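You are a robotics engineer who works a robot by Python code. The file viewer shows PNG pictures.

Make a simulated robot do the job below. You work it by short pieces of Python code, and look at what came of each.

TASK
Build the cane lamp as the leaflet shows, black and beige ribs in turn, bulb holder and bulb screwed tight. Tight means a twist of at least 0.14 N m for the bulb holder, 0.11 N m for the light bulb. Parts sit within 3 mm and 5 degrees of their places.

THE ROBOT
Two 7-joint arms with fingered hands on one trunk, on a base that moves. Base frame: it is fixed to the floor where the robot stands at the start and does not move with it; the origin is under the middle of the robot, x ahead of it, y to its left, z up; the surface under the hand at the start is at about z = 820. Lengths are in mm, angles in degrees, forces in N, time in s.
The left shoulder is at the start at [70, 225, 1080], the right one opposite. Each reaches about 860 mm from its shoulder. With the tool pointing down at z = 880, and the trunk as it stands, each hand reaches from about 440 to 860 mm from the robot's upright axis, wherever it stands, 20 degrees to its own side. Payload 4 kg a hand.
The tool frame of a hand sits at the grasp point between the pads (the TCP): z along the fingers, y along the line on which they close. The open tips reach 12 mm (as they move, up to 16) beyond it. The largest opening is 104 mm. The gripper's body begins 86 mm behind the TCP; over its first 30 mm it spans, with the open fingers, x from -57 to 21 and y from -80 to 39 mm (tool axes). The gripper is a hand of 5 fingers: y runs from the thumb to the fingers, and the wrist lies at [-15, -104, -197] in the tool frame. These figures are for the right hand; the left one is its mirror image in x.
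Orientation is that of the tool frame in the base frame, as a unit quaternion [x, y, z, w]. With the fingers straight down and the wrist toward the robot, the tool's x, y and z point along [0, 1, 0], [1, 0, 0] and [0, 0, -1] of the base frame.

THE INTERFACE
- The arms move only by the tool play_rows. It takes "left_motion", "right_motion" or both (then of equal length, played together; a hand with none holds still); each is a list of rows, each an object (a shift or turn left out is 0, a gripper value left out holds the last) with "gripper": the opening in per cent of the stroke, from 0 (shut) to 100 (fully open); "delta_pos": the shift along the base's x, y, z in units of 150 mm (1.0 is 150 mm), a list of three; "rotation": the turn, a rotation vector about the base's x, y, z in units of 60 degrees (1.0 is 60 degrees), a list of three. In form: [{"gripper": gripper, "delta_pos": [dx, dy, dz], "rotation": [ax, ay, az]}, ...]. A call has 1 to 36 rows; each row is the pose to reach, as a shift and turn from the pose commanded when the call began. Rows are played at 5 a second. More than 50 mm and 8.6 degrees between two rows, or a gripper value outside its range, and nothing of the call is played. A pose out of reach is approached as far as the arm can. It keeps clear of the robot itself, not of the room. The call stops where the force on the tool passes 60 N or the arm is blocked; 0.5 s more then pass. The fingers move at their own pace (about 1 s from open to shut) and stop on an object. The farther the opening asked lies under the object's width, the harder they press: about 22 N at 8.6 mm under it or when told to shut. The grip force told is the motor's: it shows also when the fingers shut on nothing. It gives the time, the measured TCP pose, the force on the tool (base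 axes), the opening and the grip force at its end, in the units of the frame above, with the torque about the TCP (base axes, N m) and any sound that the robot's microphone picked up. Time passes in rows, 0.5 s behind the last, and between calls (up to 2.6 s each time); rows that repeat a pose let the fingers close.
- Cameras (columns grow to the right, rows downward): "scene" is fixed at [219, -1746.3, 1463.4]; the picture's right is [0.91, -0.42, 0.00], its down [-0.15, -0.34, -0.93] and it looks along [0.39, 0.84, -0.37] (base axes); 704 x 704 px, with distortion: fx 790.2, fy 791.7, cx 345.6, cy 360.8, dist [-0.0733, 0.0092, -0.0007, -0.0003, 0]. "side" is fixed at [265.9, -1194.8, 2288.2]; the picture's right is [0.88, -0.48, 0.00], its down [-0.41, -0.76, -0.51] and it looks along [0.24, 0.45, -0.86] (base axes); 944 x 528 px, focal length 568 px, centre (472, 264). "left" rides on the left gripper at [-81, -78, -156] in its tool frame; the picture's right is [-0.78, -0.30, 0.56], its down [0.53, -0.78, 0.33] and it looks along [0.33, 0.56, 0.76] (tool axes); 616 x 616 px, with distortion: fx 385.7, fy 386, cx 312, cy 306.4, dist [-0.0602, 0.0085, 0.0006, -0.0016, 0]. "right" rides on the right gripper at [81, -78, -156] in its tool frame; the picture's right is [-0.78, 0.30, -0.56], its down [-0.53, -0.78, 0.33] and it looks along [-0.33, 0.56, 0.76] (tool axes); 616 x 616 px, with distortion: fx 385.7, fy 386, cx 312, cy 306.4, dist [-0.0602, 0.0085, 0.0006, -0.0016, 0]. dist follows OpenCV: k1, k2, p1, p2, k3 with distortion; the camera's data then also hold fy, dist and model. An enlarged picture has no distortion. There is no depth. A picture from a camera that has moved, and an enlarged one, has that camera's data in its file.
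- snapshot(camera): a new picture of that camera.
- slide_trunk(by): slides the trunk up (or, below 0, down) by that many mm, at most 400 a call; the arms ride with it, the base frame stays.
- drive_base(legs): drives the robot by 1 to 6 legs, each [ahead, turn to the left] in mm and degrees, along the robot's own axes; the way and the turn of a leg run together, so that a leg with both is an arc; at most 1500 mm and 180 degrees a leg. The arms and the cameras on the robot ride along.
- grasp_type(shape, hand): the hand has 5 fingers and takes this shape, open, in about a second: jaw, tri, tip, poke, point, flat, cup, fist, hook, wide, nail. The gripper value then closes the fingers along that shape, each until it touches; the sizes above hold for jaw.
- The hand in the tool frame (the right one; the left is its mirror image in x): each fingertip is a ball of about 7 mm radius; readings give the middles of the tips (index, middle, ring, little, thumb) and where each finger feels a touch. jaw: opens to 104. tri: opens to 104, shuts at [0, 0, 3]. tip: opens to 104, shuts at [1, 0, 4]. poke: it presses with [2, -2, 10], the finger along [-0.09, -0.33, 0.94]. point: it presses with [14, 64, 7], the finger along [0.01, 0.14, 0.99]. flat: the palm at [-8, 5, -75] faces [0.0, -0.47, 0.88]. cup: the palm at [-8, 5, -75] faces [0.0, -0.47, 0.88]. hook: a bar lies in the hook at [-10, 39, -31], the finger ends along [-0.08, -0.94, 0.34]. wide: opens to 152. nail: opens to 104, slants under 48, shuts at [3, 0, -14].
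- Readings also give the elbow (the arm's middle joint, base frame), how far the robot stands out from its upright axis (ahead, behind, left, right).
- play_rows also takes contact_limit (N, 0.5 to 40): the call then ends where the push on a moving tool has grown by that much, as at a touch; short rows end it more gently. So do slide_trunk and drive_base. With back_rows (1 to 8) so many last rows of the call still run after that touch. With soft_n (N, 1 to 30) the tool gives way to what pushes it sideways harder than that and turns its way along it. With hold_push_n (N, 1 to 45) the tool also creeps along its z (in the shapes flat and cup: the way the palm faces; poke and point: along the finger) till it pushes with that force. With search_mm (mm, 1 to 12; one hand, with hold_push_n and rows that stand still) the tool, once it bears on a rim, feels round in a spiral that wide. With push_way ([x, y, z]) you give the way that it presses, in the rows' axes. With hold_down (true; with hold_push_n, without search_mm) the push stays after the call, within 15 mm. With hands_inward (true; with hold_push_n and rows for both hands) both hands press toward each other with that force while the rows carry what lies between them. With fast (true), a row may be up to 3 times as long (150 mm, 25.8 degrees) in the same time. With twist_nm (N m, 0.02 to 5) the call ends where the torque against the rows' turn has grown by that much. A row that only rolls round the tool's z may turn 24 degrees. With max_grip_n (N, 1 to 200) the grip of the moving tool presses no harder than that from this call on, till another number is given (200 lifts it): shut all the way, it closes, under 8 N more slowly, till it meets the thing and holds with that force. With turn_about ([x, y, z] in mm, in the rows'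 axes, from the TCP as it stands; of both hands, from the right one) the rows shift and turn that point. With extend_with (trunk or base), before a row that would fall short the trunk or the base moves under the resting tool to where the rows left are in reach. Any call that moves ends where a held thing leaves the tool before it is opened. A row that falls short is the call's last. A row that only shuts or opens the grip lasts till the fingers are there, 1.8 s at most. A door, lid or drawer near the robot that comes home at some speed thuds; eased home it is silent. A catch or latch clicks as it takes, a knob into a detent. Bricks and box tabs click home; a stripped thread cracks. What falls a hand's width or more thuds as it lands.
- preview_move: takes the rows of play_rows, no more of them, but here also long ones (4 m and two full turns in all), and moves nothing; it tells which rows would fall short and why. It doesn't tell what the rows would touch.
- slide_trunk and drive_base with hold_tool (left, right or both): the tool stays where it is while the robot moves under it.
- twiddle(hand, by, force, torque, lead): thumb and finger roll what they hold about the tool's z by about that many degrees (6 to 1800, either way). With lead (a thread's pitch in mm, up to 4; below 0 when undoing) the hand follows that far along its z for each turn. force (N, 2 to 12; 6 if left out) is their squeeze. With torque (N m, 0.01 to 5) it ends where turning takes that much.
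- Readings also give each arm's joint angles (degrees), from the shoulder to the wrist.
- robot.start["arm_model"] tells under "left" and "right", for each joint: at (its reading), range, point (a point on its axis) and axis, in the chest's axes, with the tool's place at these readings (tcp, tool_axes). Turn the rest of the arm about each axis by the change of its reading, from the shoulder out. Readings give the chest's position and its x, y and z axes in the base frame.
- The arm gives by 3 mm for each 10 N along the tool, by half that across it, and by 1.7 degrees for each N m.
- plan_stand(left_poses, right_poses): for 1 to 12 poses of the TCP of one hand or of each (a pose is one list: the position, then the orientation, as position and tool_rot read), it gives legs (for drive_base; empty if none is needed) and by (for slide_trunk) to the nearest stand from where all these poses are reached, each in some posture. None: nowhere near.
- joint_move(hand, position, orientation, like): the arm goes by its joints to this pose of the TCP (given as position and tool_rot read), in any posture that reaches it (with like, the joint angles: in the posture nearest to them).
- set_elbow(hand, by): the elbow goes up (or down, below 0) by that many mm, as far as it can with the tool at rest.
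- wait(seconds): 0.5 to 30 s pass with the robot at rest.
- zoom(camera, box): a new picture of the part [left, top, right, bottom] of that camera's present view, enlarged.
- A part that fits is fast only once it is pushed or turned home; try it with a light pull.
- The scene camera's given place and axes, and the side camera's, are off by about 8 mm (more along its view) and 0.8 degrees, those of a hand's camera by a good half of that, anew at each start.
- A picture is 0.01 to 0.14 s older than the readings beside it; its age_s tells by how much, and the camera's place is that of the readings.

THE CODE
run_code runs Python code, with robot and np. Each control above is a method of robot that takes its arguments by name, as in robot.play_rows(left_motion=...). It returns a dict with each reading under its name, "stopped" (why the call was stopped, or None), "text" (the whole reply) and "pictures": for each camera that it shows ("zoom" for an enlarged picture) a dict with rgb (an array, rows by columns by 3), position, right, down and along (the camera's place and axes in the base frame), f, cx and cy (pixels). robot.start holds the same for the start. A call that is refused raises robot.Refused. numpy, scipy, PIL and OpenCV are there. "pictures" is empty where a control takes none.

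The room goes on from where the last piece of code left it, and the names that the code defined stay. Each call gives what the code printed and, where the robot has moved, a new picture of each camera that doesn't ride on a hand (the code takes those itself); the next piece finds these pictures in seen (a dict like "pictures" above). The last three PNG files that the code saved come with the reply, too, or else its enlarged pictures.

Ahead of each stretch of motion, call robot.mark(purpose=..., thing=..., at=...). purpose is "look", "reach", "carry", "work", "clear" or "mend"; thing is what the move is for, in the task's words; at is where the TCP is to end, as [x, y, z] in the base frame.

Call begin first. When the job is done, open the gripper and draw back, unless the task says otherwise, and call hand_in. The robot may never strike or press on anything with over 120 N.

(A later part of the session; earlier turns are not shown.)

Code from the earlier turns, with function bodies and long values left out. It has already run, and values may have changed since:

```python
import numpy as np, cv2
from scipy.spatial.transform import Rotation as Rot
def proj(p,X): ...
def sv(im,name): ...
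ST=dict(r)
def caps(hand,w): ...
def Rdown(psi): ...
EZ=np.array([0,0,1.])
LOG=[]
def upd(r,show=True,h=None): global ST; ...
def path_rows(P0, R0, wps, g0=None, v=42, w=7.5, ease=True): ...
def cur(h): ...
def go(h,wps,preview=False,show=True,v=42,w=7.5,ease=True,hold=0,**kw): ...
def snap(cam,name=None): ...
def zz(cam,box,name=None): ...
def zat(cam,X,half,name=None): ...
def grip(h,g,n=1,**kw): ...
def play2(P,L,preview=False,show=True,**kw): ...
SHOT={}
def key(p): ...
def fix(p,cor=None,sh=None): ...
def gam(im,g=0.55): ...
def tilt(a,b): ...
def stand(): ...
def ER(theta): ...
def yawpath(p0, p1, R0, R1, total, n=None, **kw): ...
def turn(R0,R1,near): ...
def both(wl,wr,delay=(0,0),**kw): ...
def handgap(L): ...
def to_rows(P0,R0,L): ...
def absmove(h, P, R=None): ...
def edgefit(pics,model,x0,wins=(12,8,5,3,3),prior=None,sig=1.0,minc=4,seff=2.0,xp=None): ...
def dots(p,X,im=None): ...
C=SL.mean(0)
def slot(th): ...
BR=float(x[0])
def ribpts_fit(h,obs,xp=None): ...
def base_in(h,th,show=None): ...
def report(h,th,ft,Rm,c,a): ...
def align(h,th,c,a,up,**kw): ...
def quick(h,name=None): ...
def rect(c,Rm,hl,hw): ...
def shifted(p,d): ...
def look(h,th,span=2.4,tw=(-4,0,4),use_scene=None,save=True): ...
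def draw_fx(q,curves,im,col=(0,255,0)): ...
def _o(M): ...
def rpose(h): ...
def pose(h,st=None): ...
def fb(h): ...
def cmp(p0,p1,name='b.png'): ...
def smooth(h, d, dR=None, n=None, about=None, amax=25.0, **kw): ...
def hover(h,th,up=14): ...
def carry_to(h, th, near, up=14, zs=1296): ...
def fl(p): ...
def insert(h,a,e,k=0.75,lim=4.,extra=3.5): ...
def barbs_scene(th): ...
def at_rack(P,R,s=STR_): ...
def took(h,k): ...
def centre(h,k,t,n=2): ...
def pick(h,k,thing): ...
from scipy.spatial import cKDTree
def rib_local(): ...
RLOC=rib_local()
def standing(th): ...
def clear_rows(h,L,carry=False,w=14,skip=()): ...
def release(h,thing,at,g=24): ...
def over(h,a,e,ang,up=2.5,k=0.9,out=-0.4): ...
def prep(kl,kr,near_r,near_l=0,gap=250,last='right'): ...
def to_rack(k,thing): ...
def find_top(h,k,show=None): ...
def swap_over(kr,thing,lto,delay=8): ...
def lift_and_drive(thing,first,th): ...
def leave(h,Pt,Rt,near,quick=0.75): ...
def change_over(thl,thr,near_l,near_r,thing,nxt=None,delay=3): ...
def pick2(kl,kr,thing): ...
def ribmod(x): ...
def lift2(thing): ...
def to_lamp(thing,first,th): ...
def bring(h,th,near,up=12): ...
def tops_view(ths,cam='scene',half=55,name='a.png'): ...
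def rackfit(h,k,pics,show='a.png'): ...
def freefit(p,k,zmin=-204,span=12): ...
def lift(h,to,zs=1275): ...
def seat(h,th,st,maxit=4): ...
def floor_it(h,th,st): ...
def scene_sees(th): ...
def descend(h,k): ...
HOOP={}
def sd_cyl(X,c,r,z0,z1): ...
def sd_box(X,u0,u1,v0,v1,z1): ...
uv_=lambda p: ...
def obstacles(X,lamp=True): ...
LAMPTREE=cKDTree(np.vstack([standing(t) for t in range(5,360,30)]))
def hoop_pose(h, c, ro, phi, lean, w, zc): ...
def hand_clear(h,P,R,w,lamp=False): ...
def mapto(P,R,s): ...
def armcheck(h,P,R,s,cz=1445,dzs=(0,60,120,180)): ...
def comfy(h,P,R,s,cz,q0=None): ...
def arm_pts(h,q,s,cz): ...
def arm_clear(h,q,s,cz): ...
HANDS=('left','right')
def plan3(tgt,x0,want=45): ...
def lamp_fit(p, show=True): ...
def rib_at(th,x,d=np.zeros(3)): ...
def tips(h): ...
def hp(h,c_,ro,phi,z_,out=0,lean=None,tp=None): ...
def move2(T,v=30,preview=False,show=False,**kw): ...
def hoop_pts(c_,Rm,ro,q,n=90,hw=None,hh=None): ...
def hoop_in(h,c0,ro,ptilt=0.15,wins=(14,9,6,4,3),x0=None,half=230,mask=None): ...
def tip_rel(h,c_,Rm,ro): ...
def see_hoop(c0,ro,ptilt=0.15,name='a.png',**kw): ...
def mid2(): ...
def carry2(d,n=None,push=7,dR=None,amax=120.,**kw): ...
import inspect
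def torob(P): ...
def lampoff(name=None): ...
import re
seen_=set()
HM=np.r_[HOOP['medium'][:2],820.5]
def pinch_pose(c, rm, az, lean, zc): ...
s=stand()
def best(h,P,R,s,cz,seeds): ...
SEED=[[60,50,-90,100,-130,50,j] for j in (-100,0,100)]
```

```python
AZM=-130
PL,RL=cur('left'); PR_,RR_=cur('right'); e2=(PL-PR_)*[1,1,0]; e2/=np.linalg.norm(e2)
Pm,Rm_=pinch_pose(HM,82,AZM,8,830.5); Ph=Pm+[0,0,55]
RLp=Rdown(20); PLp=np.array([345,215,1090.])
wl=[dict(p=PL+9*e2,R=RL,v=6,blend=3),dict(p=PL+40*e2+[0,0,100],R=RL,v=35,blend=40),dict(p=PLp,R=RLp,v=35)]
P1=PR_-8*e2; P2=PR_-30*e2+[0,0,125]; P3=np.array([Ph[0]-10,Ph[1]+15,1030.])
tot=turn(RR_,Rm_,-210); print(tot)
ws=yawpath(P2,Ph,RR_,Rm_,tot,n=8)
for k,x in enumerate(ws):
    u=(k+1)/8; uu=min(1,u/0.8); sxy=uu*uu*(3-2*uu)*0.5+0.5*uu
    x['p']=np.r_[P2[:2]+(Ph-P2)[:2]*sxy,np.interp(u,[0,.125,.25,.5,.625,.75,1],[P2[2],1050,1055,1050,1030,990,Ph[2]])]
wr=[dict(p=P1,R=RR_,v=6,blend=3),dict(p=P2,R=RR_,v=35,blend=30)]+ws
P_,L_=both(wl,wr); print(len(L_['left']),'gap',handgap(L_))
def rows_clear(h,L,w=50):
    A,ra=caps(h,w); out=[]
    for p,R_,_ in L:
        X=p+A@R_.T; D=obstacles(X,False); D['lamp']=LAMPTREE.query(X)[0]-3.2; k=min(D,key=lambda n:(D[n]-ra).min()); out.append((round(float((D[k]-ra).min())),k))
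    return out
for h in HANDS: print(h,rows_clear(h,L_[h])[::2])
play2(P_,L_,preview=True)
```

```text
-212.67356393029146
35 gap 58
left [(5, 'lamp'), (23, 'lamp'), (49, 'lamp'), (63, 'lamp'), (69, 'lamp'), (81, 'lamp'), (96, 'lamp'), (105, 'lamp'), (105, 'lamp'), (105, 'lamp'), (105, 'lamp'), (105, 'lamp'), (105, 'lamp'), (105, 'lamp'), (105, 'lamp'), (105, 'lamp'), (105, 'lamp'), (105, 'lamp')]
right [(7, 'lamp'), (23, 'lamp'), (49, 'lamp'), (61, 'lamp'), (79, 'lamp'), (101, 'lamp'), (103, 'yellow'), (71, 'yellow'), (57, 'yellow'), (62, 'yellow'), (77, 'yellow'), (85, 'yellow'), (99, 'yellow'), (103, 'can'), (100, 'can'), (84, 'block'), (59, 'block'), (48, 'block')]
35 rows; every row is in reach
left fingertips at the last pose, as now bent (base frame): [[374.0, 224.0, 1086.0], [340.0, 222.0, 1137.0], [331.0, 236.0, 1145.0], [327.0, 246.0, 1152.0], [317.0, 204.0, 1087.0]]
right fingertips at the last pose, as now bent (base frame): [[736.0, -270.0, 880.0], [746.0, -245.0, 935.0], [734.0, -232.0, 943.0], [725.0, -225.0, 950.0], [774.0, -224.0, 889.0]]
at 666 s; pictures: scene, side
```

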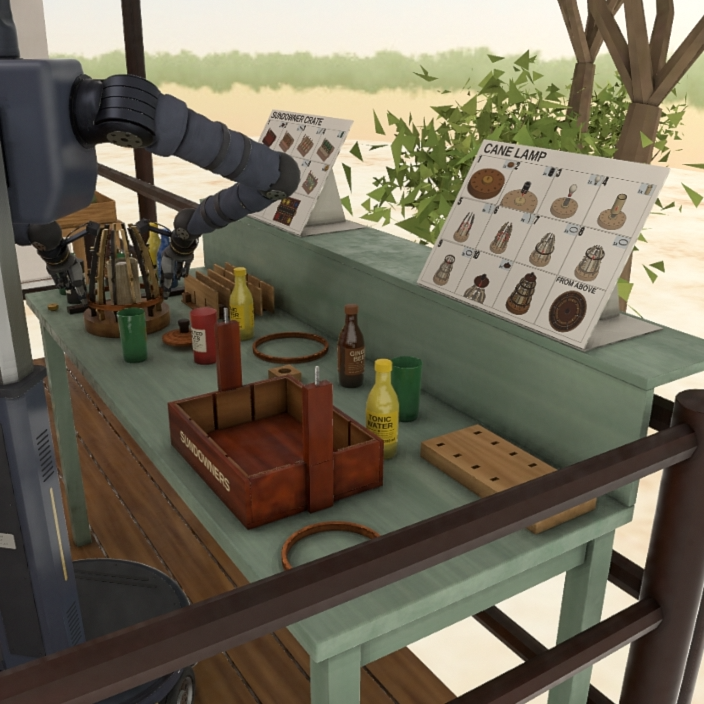

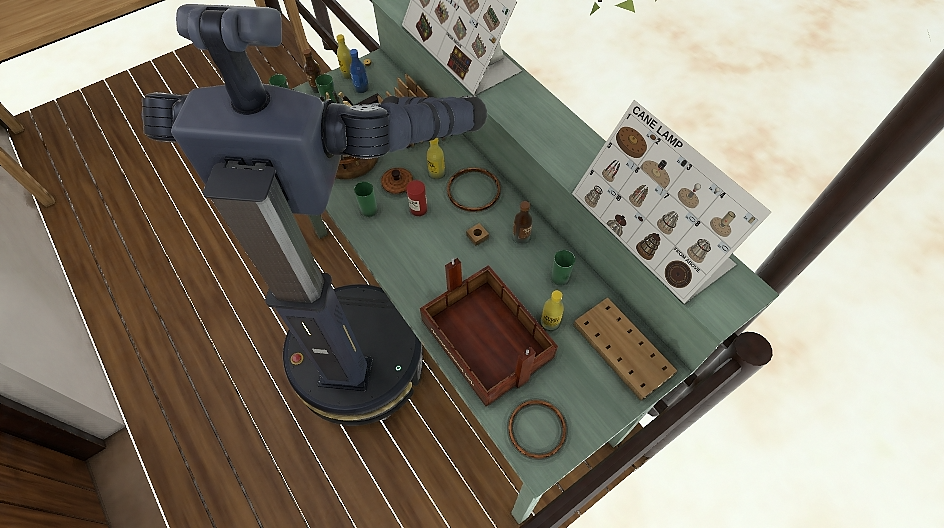

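```python
P2=PR_-38*e2+[0,0,150]
wr=[dict(p=P1,R=RR_,v=5,blend=3),dict(p=P2,R=RR_,v=30)]
wl=[dict(p=PL+8*e2,R=RL,v=5,blend=3),dict(p=PL+36*e2+[0,0,100],R=RL,v=30,blend=40),dict(p=PLp,R=RLp,v=38)]
P_,L_=both(wl,wr); print(len(L_['left']),[ (L_['left'][k][0]-PL).round(1) for k in range(4)],[ (L_['right'][k][0]-PR_).round(1) for k in range(4)])
robot.mark(purpose='clear',thing='large hoop',at=fl(P2))
r=play2(P_,L_)
p=zat('scene',C+[0,0,45],55); sv(gam(p['rgb'],0.7),'b.png')
a=[gam(snap(h)['rgb'],0.75) for h in HANDS]; sv(np.hstack(a),'a.png')
```

```text
16 [array([-1.5,  0.2,  0. ]), array([-5.7,  0.7,  0. ]), array([-12.6,   1.6,  16.7]), array([-20.2,   2.6,  44. ])] [array([ 1.3, -0.2,  0. ]), array([ 5.2, -0.7,  0. ]), array([10.6, -1.3, 13.3]), array([15.8, -2. , 39.7])]
time: 670.2 | left_position: [345.6, 213.0, 1089.9] | left_tool_rot: [0.576, 0.817, -0.003, 0.003] | left_wrist_force: [0.3, -0.3, 0.8] | left_moment: [-0.02, 0.02, 0.02] | left_grip_width: 45.6 | left_grasp_force: 0.1 | left_joint angles: [78.9, 68.5, -92.2, 136.3, 55.2, -53.9, 40.8] | right_position: [638.2, 135.2, 1046.4] | right_tool_rot: [0.064, 0.99, 0.03, -0.121] | right_wrist_force: [-0.7, -0.2, -0.4] | right_moment: [0.0, -0.01, 0.01] | right_grip_width: 45.7 | right_grasp_force: 0.0 | right_joint angles: [78.8, 53.2, -98.6, 112.9, -123.0, 38.1, -128.8] | left joints allow a turn about the tool's z of: [220.0, -120.0] | right joints allow a turn about the tool's z of: [330.0, -10.0] | robot x, y, heading: [254.2, -223.9, 55.8]
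at 670 s; pictures: scene, side, b.png, a.png
```

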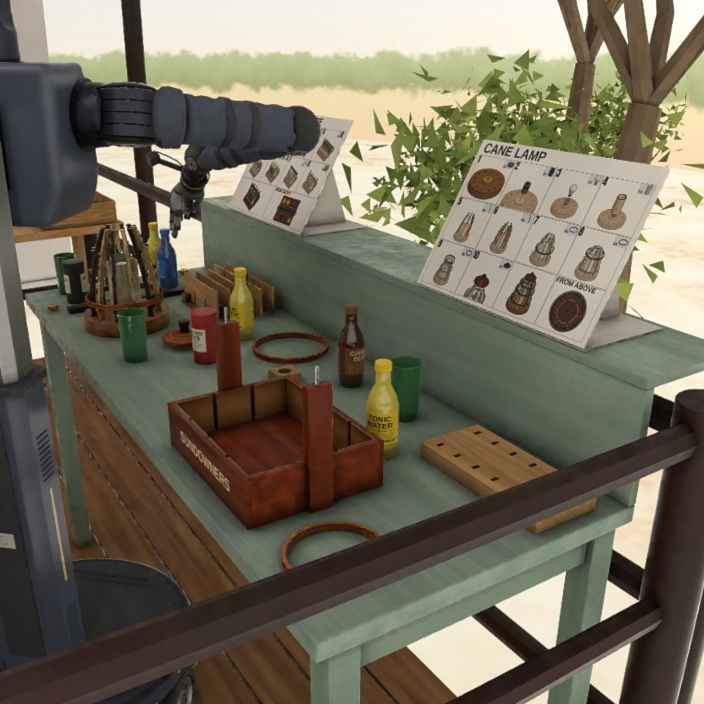

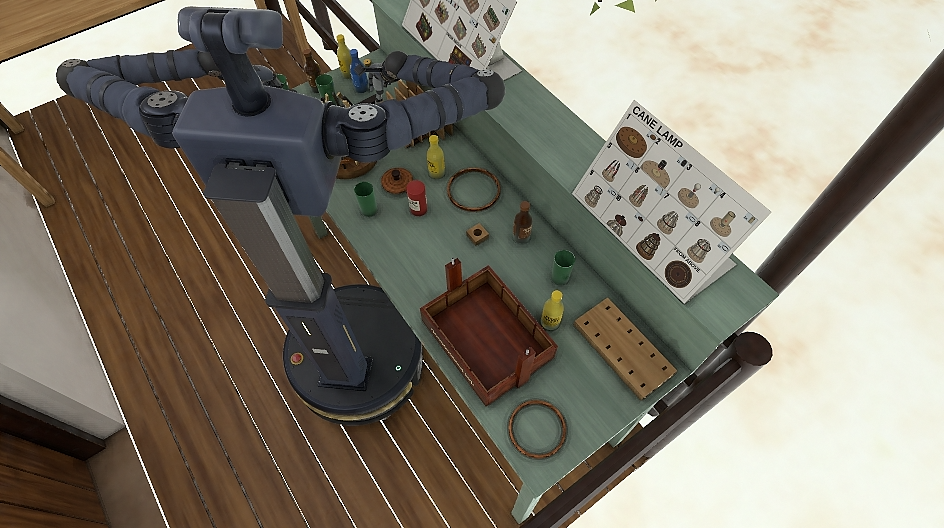

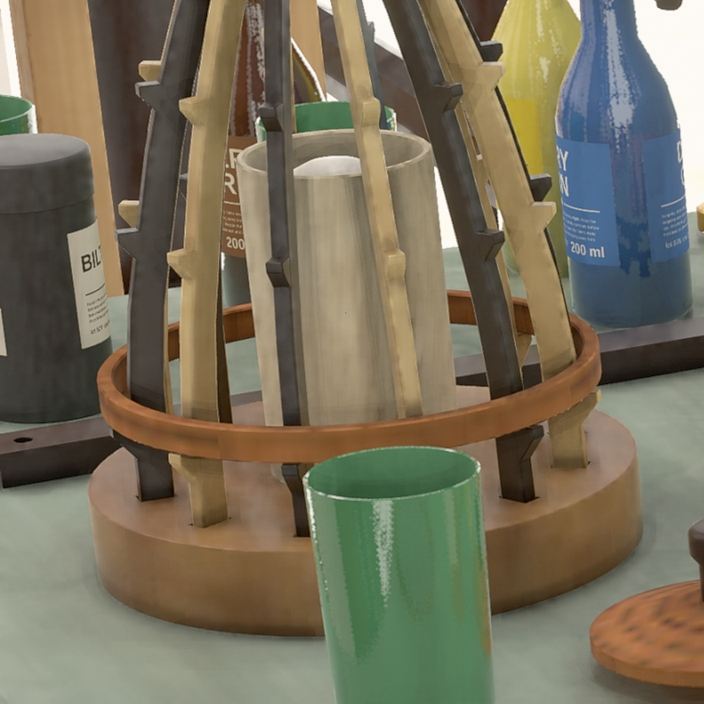

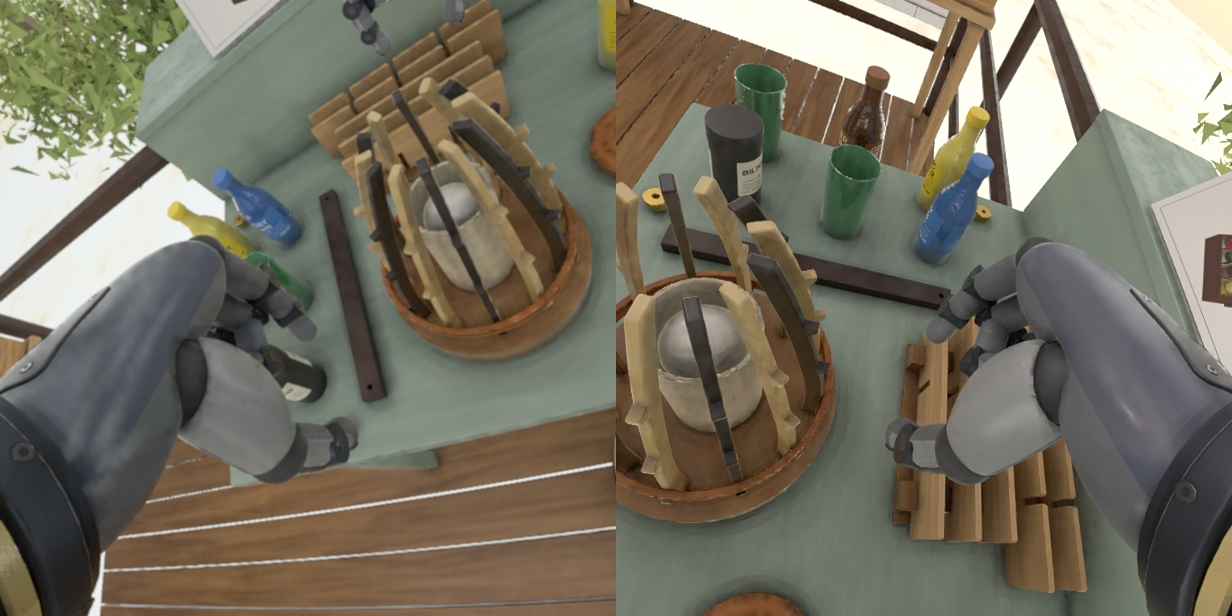

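```python
def hidden(X,o,hands=True,own=None):
    # which points are hidden from o by ribs, tube or hands
    t=np.linspace(0,1,70); d=o-X; Ln=np.linalg.norm(d,axis=1,keepdims=True); d=d/Ln
    S_=X[:,None]+d[:,None]*(5+t*215)[None,:,None]; ok=(5+t*215)[None]<Ln-25; F=S_.reshape(-1,3)
    hid=(LAMPTREE.query(F,distance_upper_bound=6)[0]<5.2)|((np.hypot(F[:,0]-C[0],F[:,1]-C[1])<35)&(F[:,2]<980))
    for z0,ro_ in RINGS:
        if own is not None and abs(own-ro_)<1: continue
        rr=np.hypot(F[:,0]-C[0],F[:,1]-C[1]); hid|=(rr>ro_-8)&(rr<ro_+2)&(F[:,2]>z0-2)&(F[:,2]<z0+14)
    if hands:
        for h in HANDS:
            P,R=pose(h); A,ra=caps(h,ST[h+'_grip_width']); A=P+A[:-18]@R.T; ra=ra[:-18]; dd,ii=cKDTree(A).query(F,distance_upper_bound=25); m=np.isfinite(dd); hid[m]|=dd[m]<ra[ii[m]]+3
    return (hid.reshape(len(X),-1)&ok).any(1)
RINGS=[(884.5,94)]
def rim_pts(sh,q,n=144):
    th=np.linspace(0,2*np.pi,n,endpoint=False); cs=np.c_[np.cos(th),np.sin(th),0*th]; tn=np.c_[-np.sin(th),np.cos(th),0*th]
    far=(cs@(q['position']-C))<BR
    X=C+sh+BR*cs+np.where(far,-0.3,820.5+0.3-C[2])[:,None]*EZ
    return X,tn,far
def hoop_lamp(c0,ro,cams=('scene','left','right'),ptilt=1.5,pz=4,name='a.png',wins=(10,7,5,3,3),R0=np.eye(3),half=None,rings=True):
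    c0=np.array(c0,float); pics=[]
    for cam in cams:
        mid=(c0+C)/2; p=snap(cam); q=fix(p); dist=np.linalg.norm(q['position']-mid)
        p=zat(cam,mid,(half or {}).get(cam,{'scene':70,'side':45}.get(cam,min(300,386*150/dist)))); SHOT.pop(key(p),None); pics.append(p)
    Ms={}
    for i,p in enumerate(pics):
        q=fix(p); Xh,_=hoop_pts(c0,R0,ro,q,n=144); Xr,_,far=rim_pts(np.zeros(3),q)
        # top rim only where it stands against the table; near side: top rim too (edge between two faces) is left out
        Ms[p['cam']]=(i,np.r_[~hidden(Xh,q['position'],own=ro),~hidden(Xr,q['position'])&far,~hidden(rim_top(0)[0],q['position'])&~far])
    def md(x,q):
        i,M=Ms[q['cam']]; sh=x[5+3*i:8+3*i]; Xh,Th=hoop_pts(c0+x[:3]+sh,tilt(x[3],x[4])@R0,ro,q,n=144); Xr,Tr,_=rim_pts(sh,q); Xt,Tt=rim_top(sh)
        return np.vstack([Xh,Xr,Xt]),np.vstack([Th,Tr,Tt]),M
    pr=np.r_[6,6,pz,ptilt,ptilt,np.concatenate([[3,3,1.5] if c in HANDS else [1.5,1.5,1.] for c in cams])]
    x,inf=edgefit(pics,md,np.zeros(len(pr)),wins=wins,prior=pr,minc=3); ims=[]
    for p in pics:
        X,_,M=md(x,fix(p)); im=dots(p,X[M],gam(p['rgb'],0.75)); ims.append(cv2.resize(im,(int(im.shape[1]*616/im.shape[0]),616)))
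    if name: sv(np.hstack(ims),name)
    c_=c0+x[:3]; Rm=tilt(x[3],x[4])@R0; tl=np.degrees(Rot.from_matrix(Rm).as_rotvec())[:2]
    print('hoop off axis',(c_-C)[:2].round(2),'z',c_[2].round(2),'tilt',tl.round(2),'| shifts',x[5:].round(1).reshape(-1,3).tolist(),inf); return c_,Rm,dict(zip(cams,x[5:].reshape(-1,3)))
def rim_top(sh,n=144):
    th=np.linspace(0,2*np.pi,n,endpoint=False); return C+sh+np.c_[BR*np.cos(th),BR*np.sin(th),0*th-0.3],np.c_[-np.sin(th),np.cos(th),0*th]
o=hoop_lamp([C[0],C[1],884.5],94)
for cams in (('left',),('right',),('scene','left')): hoop_lamp([C[0],C[1],884.5],94,cams=cams,name=None)
```

```text
hoop off axis [-1.23  2.15] z 885.02 tilt [-0.01  0.08] | shifts [[0.2, -0.1, 0.2], [0.1, 0.4, -0.8], [-0.0, 0.1, -0.5]] {'n': 682, 'med': 0.5, 'inl': 0.93}
hoop off axis [2.2  0.59] z 875.57 tilt [-3.1  -0.65] | shifts [[0.6, 0.3, -1.5]] {'n': 214, 'med': 0.49, 'inl': 0.87}
hoop off axis [-0.95  2.54] z 885.52 tilt [0.4  0.31] | shifts [[-0.3, -0.1, -1.5]] {'n': 186, 'med': 0.47, 'inl': 0.9}
hoop off axis [-1.29  2.11] z 884.9 tilt [-0.14  0.07] | shifts [[0.2, -0.1, 0.2], [0.1, 0.4, -0.7]] {'n': 496, 'med': 0.49, 'inl': 0.94}
at 670 s; pictures: a.png
```

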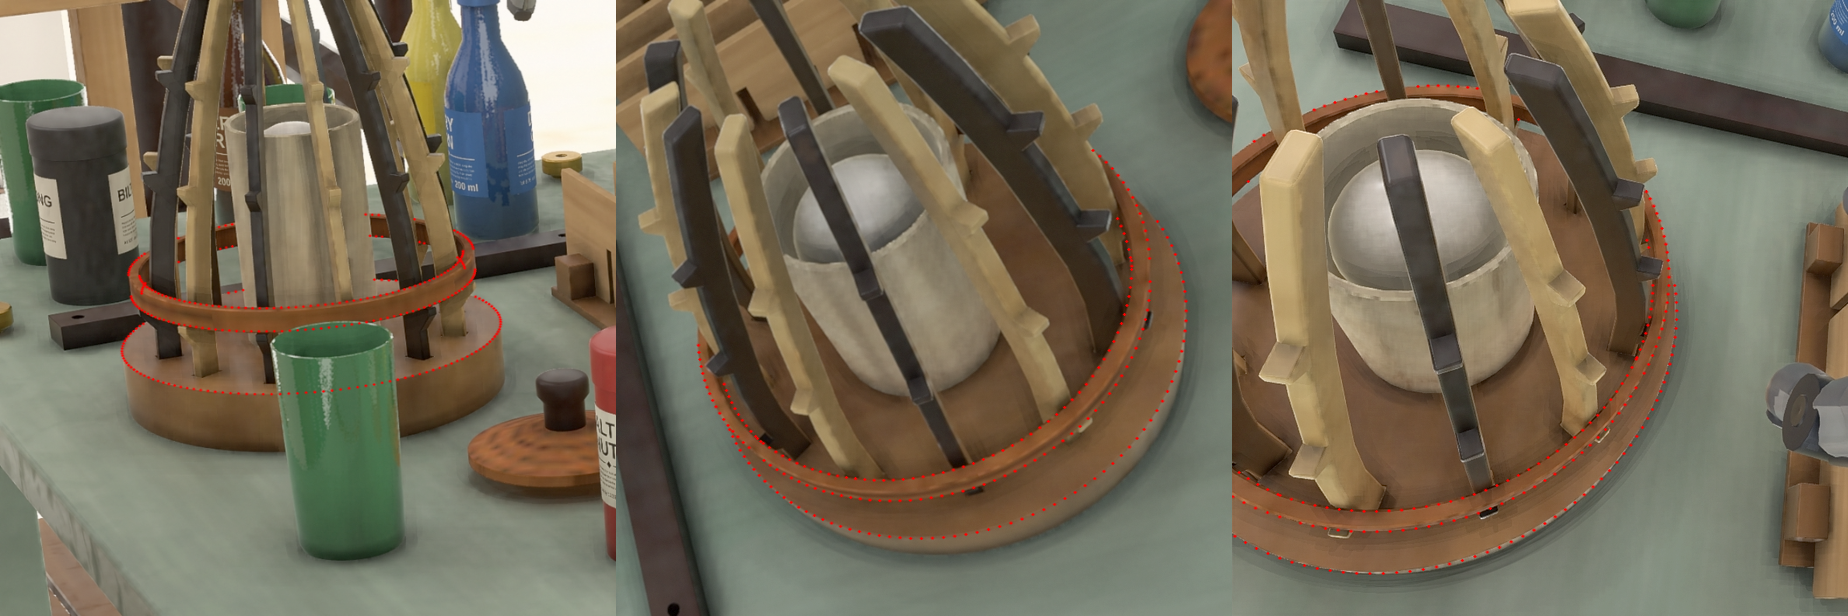

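```python
ims=[]
cH,RH,shs=o
for cam,th,half in (('right',275,32),('right',335,32),('right',65,32),('left',185,32),('left',245,32),('left',125,32)):
    p=zat(cam,C+90*ER(th)+[0,0,35],half); q=fix(p); SHOT.pop(key(p),None); q=fix(p)
    X,_=hoop_pts(cH+shs[cam],RH,94,q,n=240); X0,_=hoop_pts(np.r_[C[:2],cH[2]]+shs[cam],RH,94,q,n=240)
    im=gam(p['rgb'],0.7).copy()
    for XX,col in ((X,(255,0,0)),(X0,(0,0,255))):
        for u_,v_ in proj(q,XX):
            if abs(u_)<2000 and abs(v_)<2000: cv2.circle(im,(int(round(u_)),int(round(v_))),2,col,-1)
    ims.append(cv2.resize(im,(480,480)))
sv(np.vstack([np.hstack(ims[:3]),np.hstack(ims[3:])]),'a.png')
ims=[]
for th in (168,348):
    p=zat('scene',C+94*ER(th)+[0,0,20],16); q=fix(p)
    X,_=hoop_pts(cH+shs['scene'],RH,94,q,n=120); X0,_=hoop_pts(np.r_[C[:2],cH[2]]+shs['scene'],RH,94,q,n=120); im=gam(p['rgb'],0.7).copy()
    for XX,col in ((X,(255,0,0)),(X0,(0,0,255)),(rim_top(shs['scene'])[0],(0,160,0))):
        for u_,v_ in proj(q,XX):
            if abs(u_)<2000 and abs(v_)<2000: cv2.circle(im,(int(round(u_)),int(round(v_))),2,col,-1)
    ims.append(im)
sv(np.hstack(ims),'b.png')
```

```text
at 670 s; pictures: a.png, b.png
```

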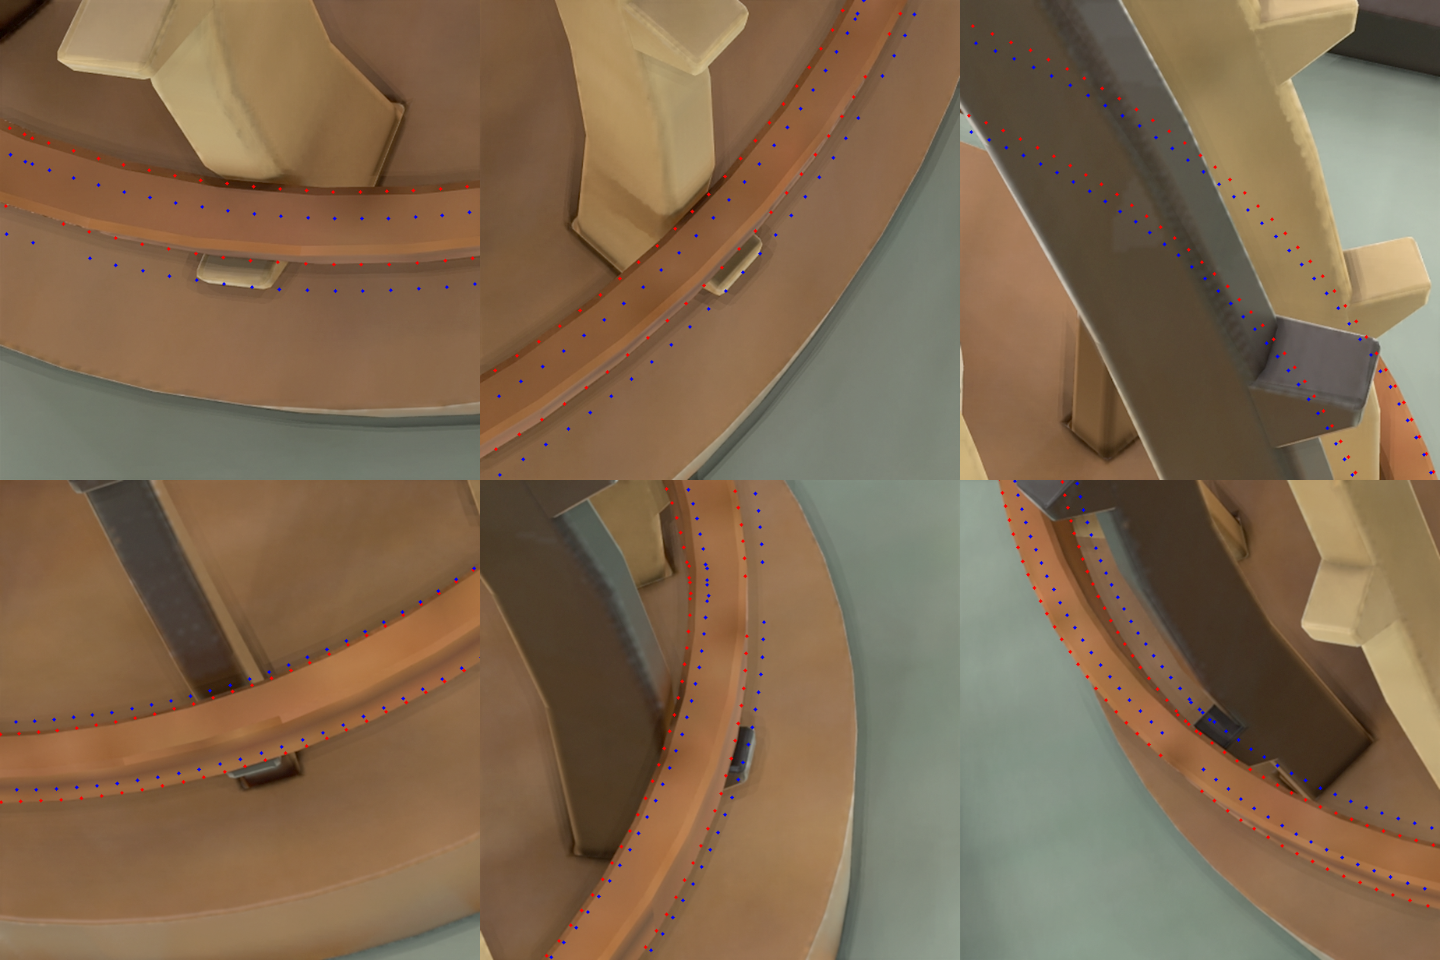

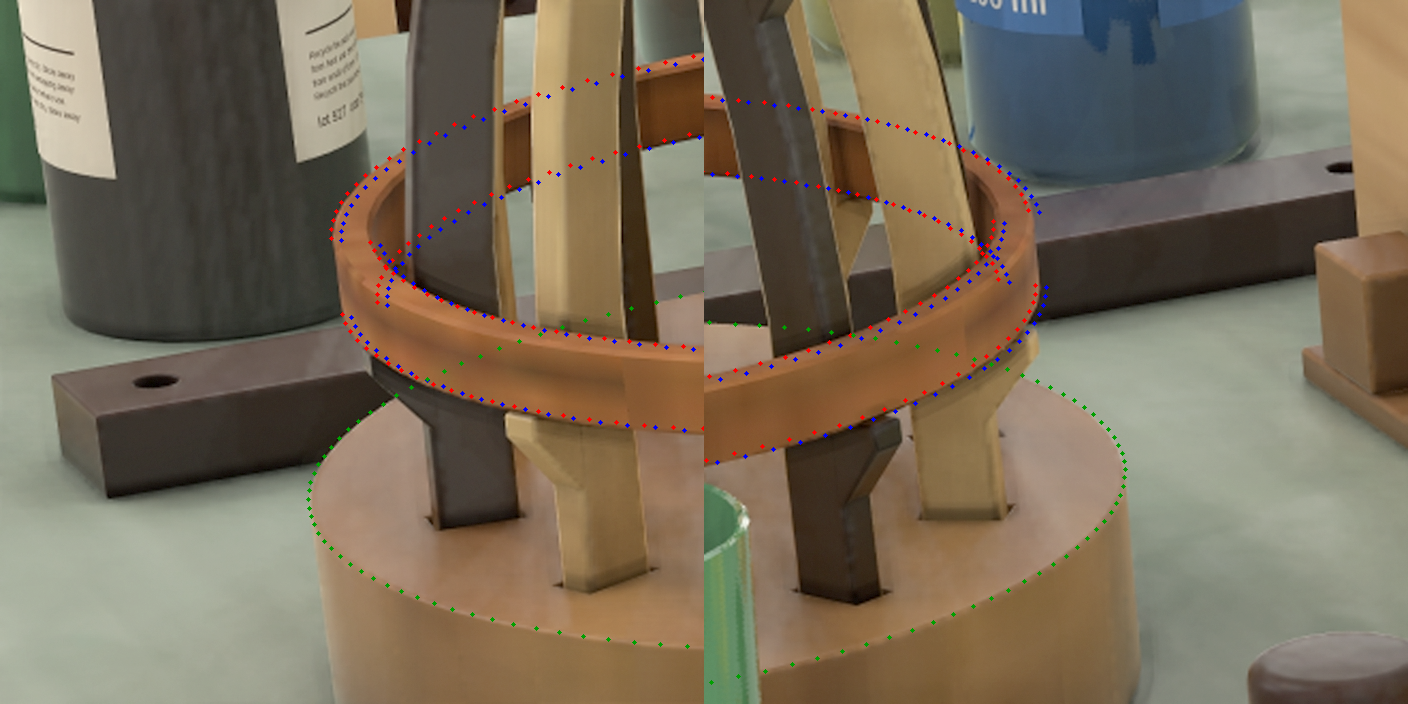

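```python
robot.mark(purpose='reach',thing='medium hoop',at=fl(Pm))
r=robot.grasp_type(shape='tri',hand='right'); upd(r,True,'right'); print(ST['right_fingertips'])
P2,RR_=cur('right'); Ph=Pm+[0,0,45]
tot=turn(RR_,Rm_,-210); ws=yawpath(P2,Ph,RR_,Rm_,tot,n=8,g=30)
for k,x in enumerate(ws):
    u=(k+1)/8; uu=min(1,u/0.85); sxy=uu*uu*(3-2*uu)*0.5+0.5*uu
    x['p']=np.r_[P2[:2]+(Ph-P2)[:2]*sxy,np.interp(u,[0,.125,.25,.375,.5,.625,.75,1],[P2[2],1050,1050,1045,1030,1005,970,Ph[2]])]
L=path_rows(P2,RR_,ws); print(len(L),rows_clear('right',L,40)[::2]); go('right',ws,preview=True)
```

```text
time: 671.1 | right_position: [638.2, 135.2, 1046.4] | right_tool_rot: [0.064, 0.99, 0.03, -0.121] | right_wrist_force: [-0.1, -0.4, 0.2] | right_moment: [0.03, 0.03, 0.03] | right_grip_width: 93.2 | right_grasp_force: 0.0 | right_joint angles: [78.8, 53.2, -98.6, 112.9, -123.0, 38.1, -128.8] | robot x, y, heading: [254.2, -223.9, 55.8]
[[7.4, 56.2, 3.5], [-9.3, 53.0, 4.1], [-25.3, -6.6, -55.6], [-37.6, -7.8, -62.4], [-0.1, -59.0, 2.0]]
30 [(68, 'lamp'), (76, 'lamp'), (90, 'lamp'), (110, 'yellow'), (92, 'yellow'), (59, 'yellow'), (44, 'yellow'), (46, 'yellow'), (56, 'yellow'), (71, 'yellow'), (87, 'can'), (89, 'can'), (83, 'can'), (63, 'block'), (47, 'block')]
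30 rows; every row is in reach
right fingertips at the last pose, as now bent (base frame): [[724.0, -298.0, 867.0], [711.0, -286.0, 866.0], [734.0, -232.0, 933.0], [725.0, -225.0, 940.0], [792.0, -203.0, 885.0]]
at 672 s; pictures: scene, side
```

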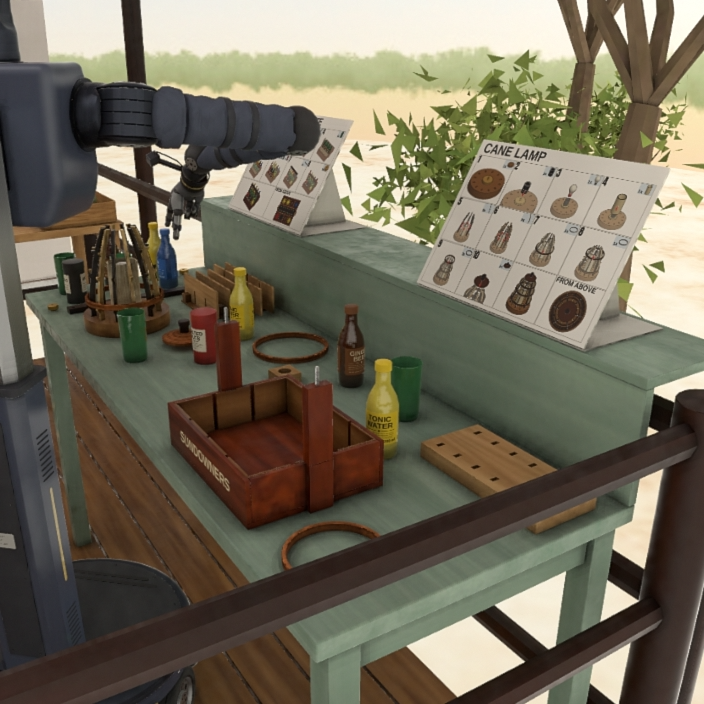

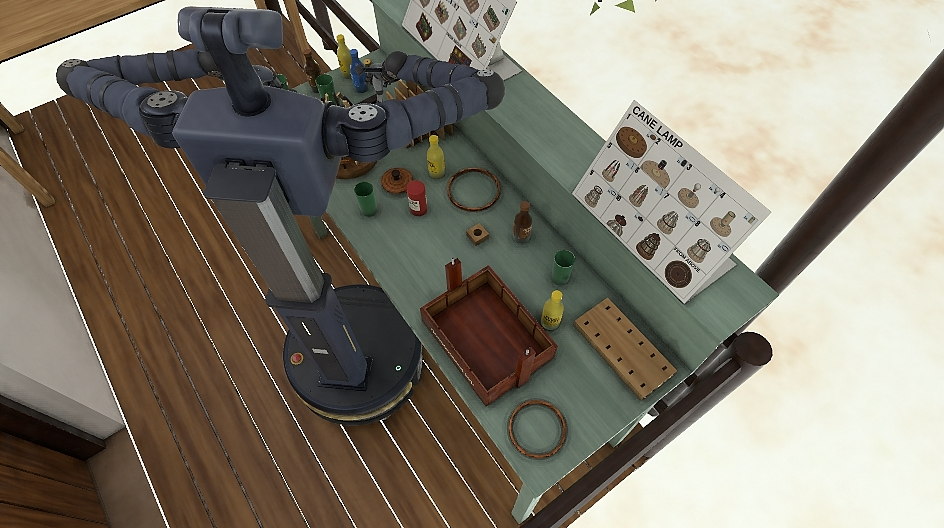

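```python
for x in ws: x['g']=22
r=go('right',ws,contact_limit=None) if False else go('right',ws)
print(ST['right_fingertips'],ST['right_elbow'])
def hoop1(h,c0,ro,ptilt=0.15,R0=np.eye(3),wins=(14,9,6,4,3),pz=6,name='a.png',box=None):
    p=zz(h,box or [0,116,500,616]); SHOT.pop(key(p),None); q=fix(p); c0=np.array(c0,float)
    X,_=hoop_pts(c0,R0,ro,q,n=144); M=~hidden(X,q['position'],own=ro)
    def md(x,q):
        X,Tn=hoop_pts(c0+x[:3],tilt(x[3],x[4])@R0,ro,q,n=144); return X,Tn,M
    x,inf=edgefit([p],md,np.zeros(5),wins=wins,prior=np.array([6,6,pz,ptilt,ptilt]),minc=3)
    c_,Rm=c0+x[:3],tilt(x[3],x[4])@R0
    if name: sv(dots(p,md(x,q)[0][M],gam(p['rgb'],0.75)),name)
    P,R=pose(h); out=[]
    for i in (0,1,4):
        v=Rm.T@(P+R@np.array(ST[h+'_fingertips'][i])-c_); out.append([np.hypot(v[0],v[1])-(ro-2.95),v[2],np.degrees(np.arctan2(v[1],v[0]))%360])
    print('hoop',c_.round(2),'tilt',np.degrees(Rot.from_matrix(Rm).as_rotvec())[:2].round(2),inf,'| idx,mid,thumb (dr,height,az)',np.round(out,1).tolist()); return c_,Rm
cM,RM=hoop1('right',HM,85)
```

```text
time: 680.0 | right_position: [753.4, -248.0, 878.9] | right_tool_rot: [0.937, -0.342, 0.025, -0.062] | right_wrist_force: [1.0, -0.3, -0.3] | right_moment: [-0.01, 0.0, -0.03] | right_grip_width: 23.5 | right_grasp_force: 0.1 | right_joint angles: [37.0, 77.5, -80.2, 104.8, -95.9, 77.0, 32.6] | right joints allow a turn about the tool's z of: [120.0, -90.0] | robot x, y, heading: [254.2, -223.9, 55.8]
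[[9.4, 18.2, 3.7], [-9.0, 19.6, 4.8], [-25.3, -6.6, -55.6], [-37.6, -7.8, -62.4], [-0.3, -20.2, 3.6]] [779.3, -420.0, 1280.7]
hoop [ 811.01 -183.08  819.64] tilt [ 0.01 -0.02] {'n': 172, 'med': 0.32, 'inl': 0.95} | idx,mid,thumb (dr,height,az) [[21.4, 52.0, 233.4], [23.1, 50.6, 223.3], [-16.8, 57.2, 226.9]]
at 680 s; pictures: scene, side, a.png
```

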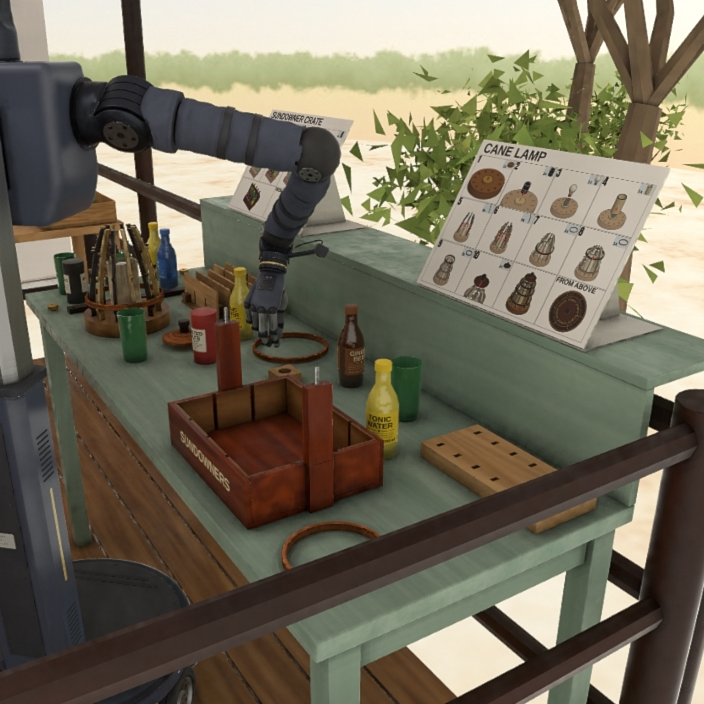

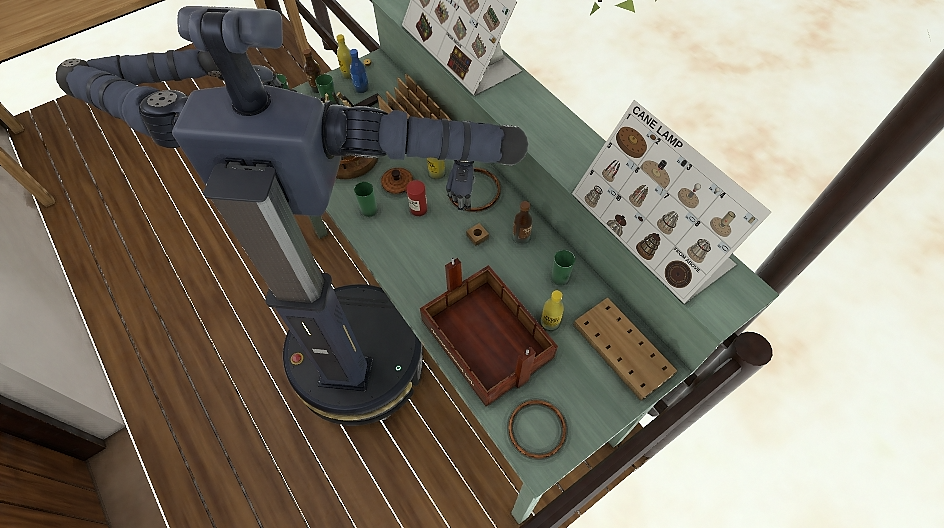

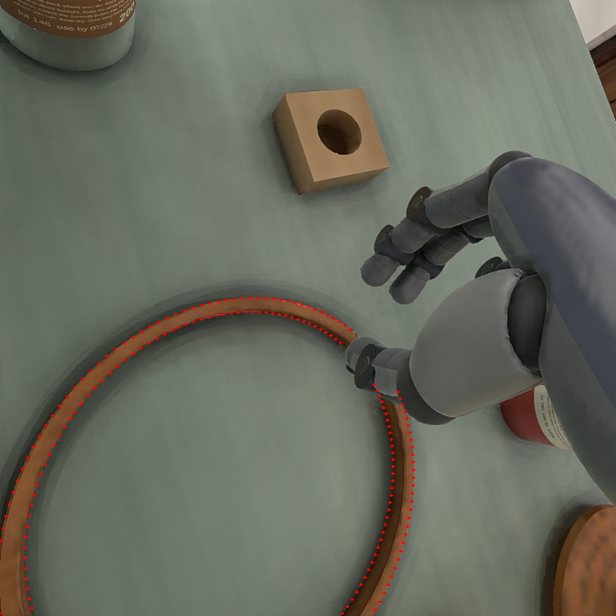

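```python
def draw_caps(p,h,A,ra,col=(255,255,0)):
    q=fix(p); P,R=pose(h); X=P+A@R.T; uv=proj(q,X); im=gam(p['rgb'],0.6).copy(); d=(X-q['position'])@q['along']
    for (u_,v_),r_,dd in zip(uv,ra,d):
        if dd>20 and abs(u_)<3000 and abs(v_)<3000: cv2.circle(im,(int(u_),int(v_)),int(r_*q['f']/dd),col,1)
    return im
A,ra=caps('right',26)
p1=zz('right',[240,200,520,480]); p2=zat('scene',pose('right')[0]+[0,0,70],50); p3=zat('side',pose('right')[0]+[0,0,50],32)
i3=draw_caps(p3,'right',A[:18],ra[:18]); i3=i3[:,208:736]
sv(np.hstack([cv2.resize(x,(616,616)) for x in (draw_caps(p1,'right',A[:18],ra[:18]),draw_caps(p2,'right',A[:18],ra[:18]),i3)]),'a.png')
p4=snap('left'); sv(gam(p4['rgb'],0.7),'b.png')
```

```text
at 680 s; pictures: a.png, b.png
```

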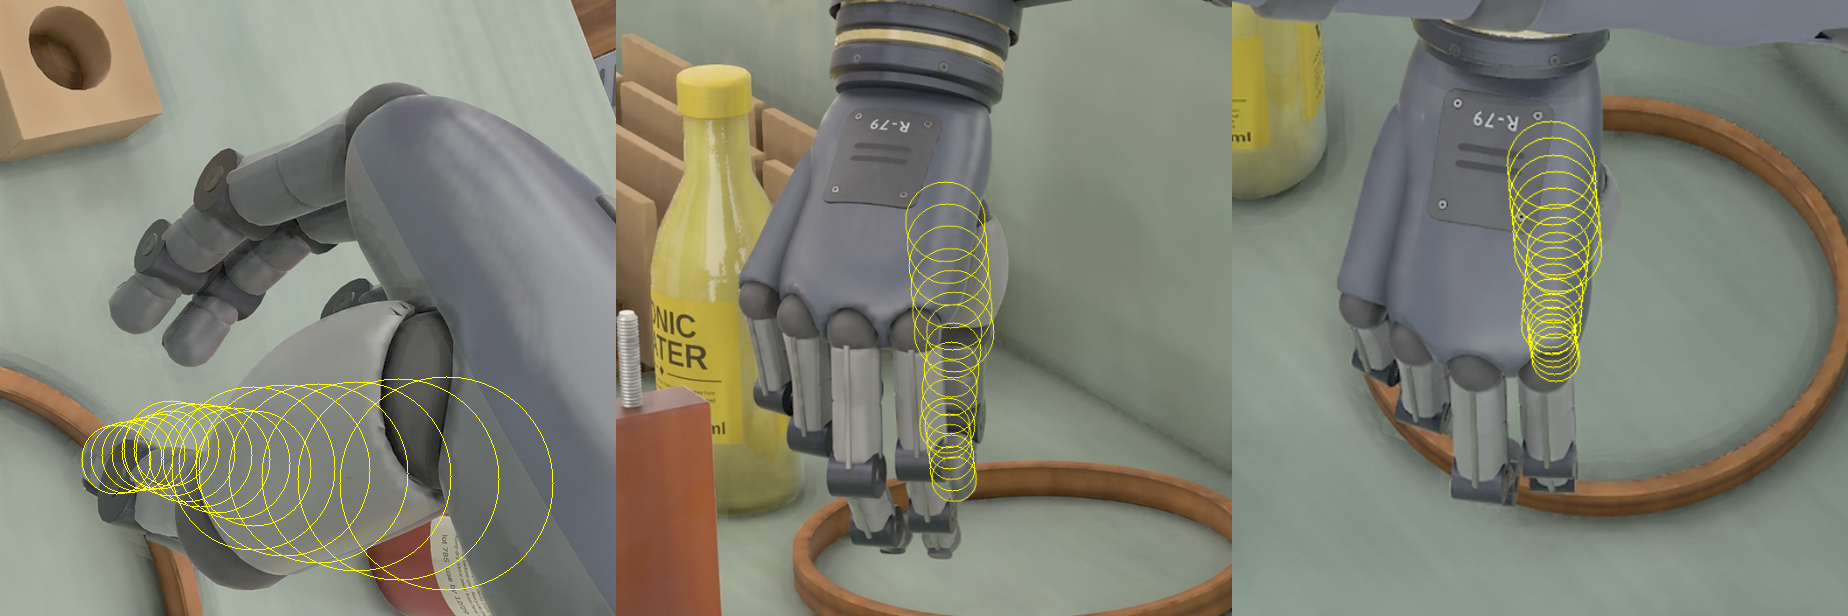

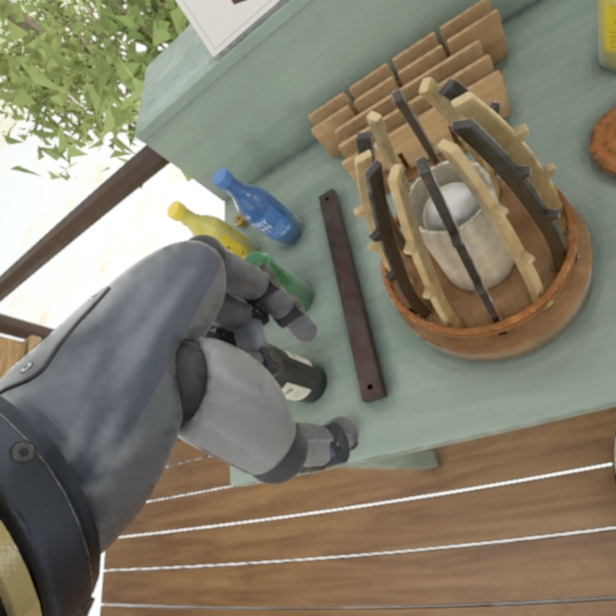

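```python
q=fix(p1); P,R=pose('right'); o_=R.T@(q['position']-P)
def tool_ray(u,v): return R.T@(q['along']+q['right']*(u-q['cx'])/q['f']+q['down']*(v-q['cy'])/q['f'])
for n,(u,v),rp,xs in (('tip',(112,462),38,(0,)),('IP',(128,490),40,(0,2,8)),('MCP',(247,520),68,(1,3.5,6)),('meta',(330,440),112,(3,6,9)),('CMC',(445,400),95,(5,8,11))):
    dr=tool_ray(u,v)
    print(n,[((o_+dr*(x-o_[0])/dr[0]).round(1).tolist(),round(rp*((x-o_[0])/dr[0])/q['f'],1)) for x in xs])
sv(np.hstack([gam(p1['rgb'],0.6),cv2.resize(gam(zz('left',[150,290,400,540])['rgb'],0.7),(616,616))]),'a.png')
print(RLOC.shape, np.round(standing(5)-C,1)[::max(1,len(RLOC)//40)])
```

```text
tip [([0.0, -19.8, 5.0], np.float64(8.7))]
IP [([0.0, -27.7, -6.8], np.float64(8.5)), ([2.0, -29.0, -10.5], np.float64(8.3)), ([8.0, -32.9, -21.9], np.float64(7.7))]
MCP [([1.0, -37.8, -51.4], np.float64(11.1)), ([3.5, -39.1, -54.8], np.float64(10.8)), ([6.0, -40.4, -58.2], np.float64(10.5))]
meta [([3.0, -27.3, -69.7], np.float64(17.1)), ([6.0, -29.3, -73.2], np.float64(16.5)), ([9.0, -31.3, -76.7], np.float64(15.8))]
CMC [([5.0, -26.0, -92.7], np.float64(12.5)), ([8.0, -28.1, -95.4], np.float64(12.0)), ([11.0, -30.2, -98.1], np.float64(11.6))]
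(171, 3) [[ 33.1   2.9 204.1]
 [ 39.8   3.5 188.1]
 [ 45.8   4.  172. ]
 [ 51.5   4.5 156. ]
 [ 56.1   4.9 140. ]
 [ 60.4   5.2 123.9]
 [ 64.1   5.6 107.9]
 [ 67.8   5.9  91.9]
 [ 71.1   6.2  75.9]
 [ 73.7   6.4  59.8]
 [ 75.2   6.5  43.8]
 [ 76.1   6.6  27.8]
 [ 76.4   6.6  11.8]
 [ 76.7   6.7  -4.2]
 [ 36.2   3.1 204.1]
 [ 42.9   3.7 188.1]
 [ 48.9   4.2 172. ]
 [ 54.5   4.7 156. ]
 [ 59.2   5.1 139.9]
 [ 63.4   5.5 123.9]
 [ 67.2   5.8 107.9]
 [ 70.9   6.2  91.9]
 [ 74.2   6.4  75.8]
 [ 76.8   6.7  59.8]
 [ 78.3   6.8  43.8]
 [ 79.2   6.9  27.8]
 [ 79.5   6.9  11.8]
 [ 79.8   6.9  -4.2]
 [ 39.3   3.4 204.1]
 [ 46.    4.  188. ]
 [ 52.    4.5 172. ]
 [ 57.6   5.  156. ]
 [ 62.3   5.4 139.9]
 [ 66.5   5.8 123.9]
 [ 70.3   6.1 107.9]
 [ 74.    6.4  91.8]
 [ 77.3   6.7  75.8]
 [ 79.9   6.9  59.8]
 [ 81.3   7.1  43.8]
 [ 82.3   7.1  27.8]
 [ 82.6   7.2  11.8]
 [ 82.9   7.2  -4.2]
 [ 64.8   5.6 155.5]]
at 680 s; pictures: a.png
```

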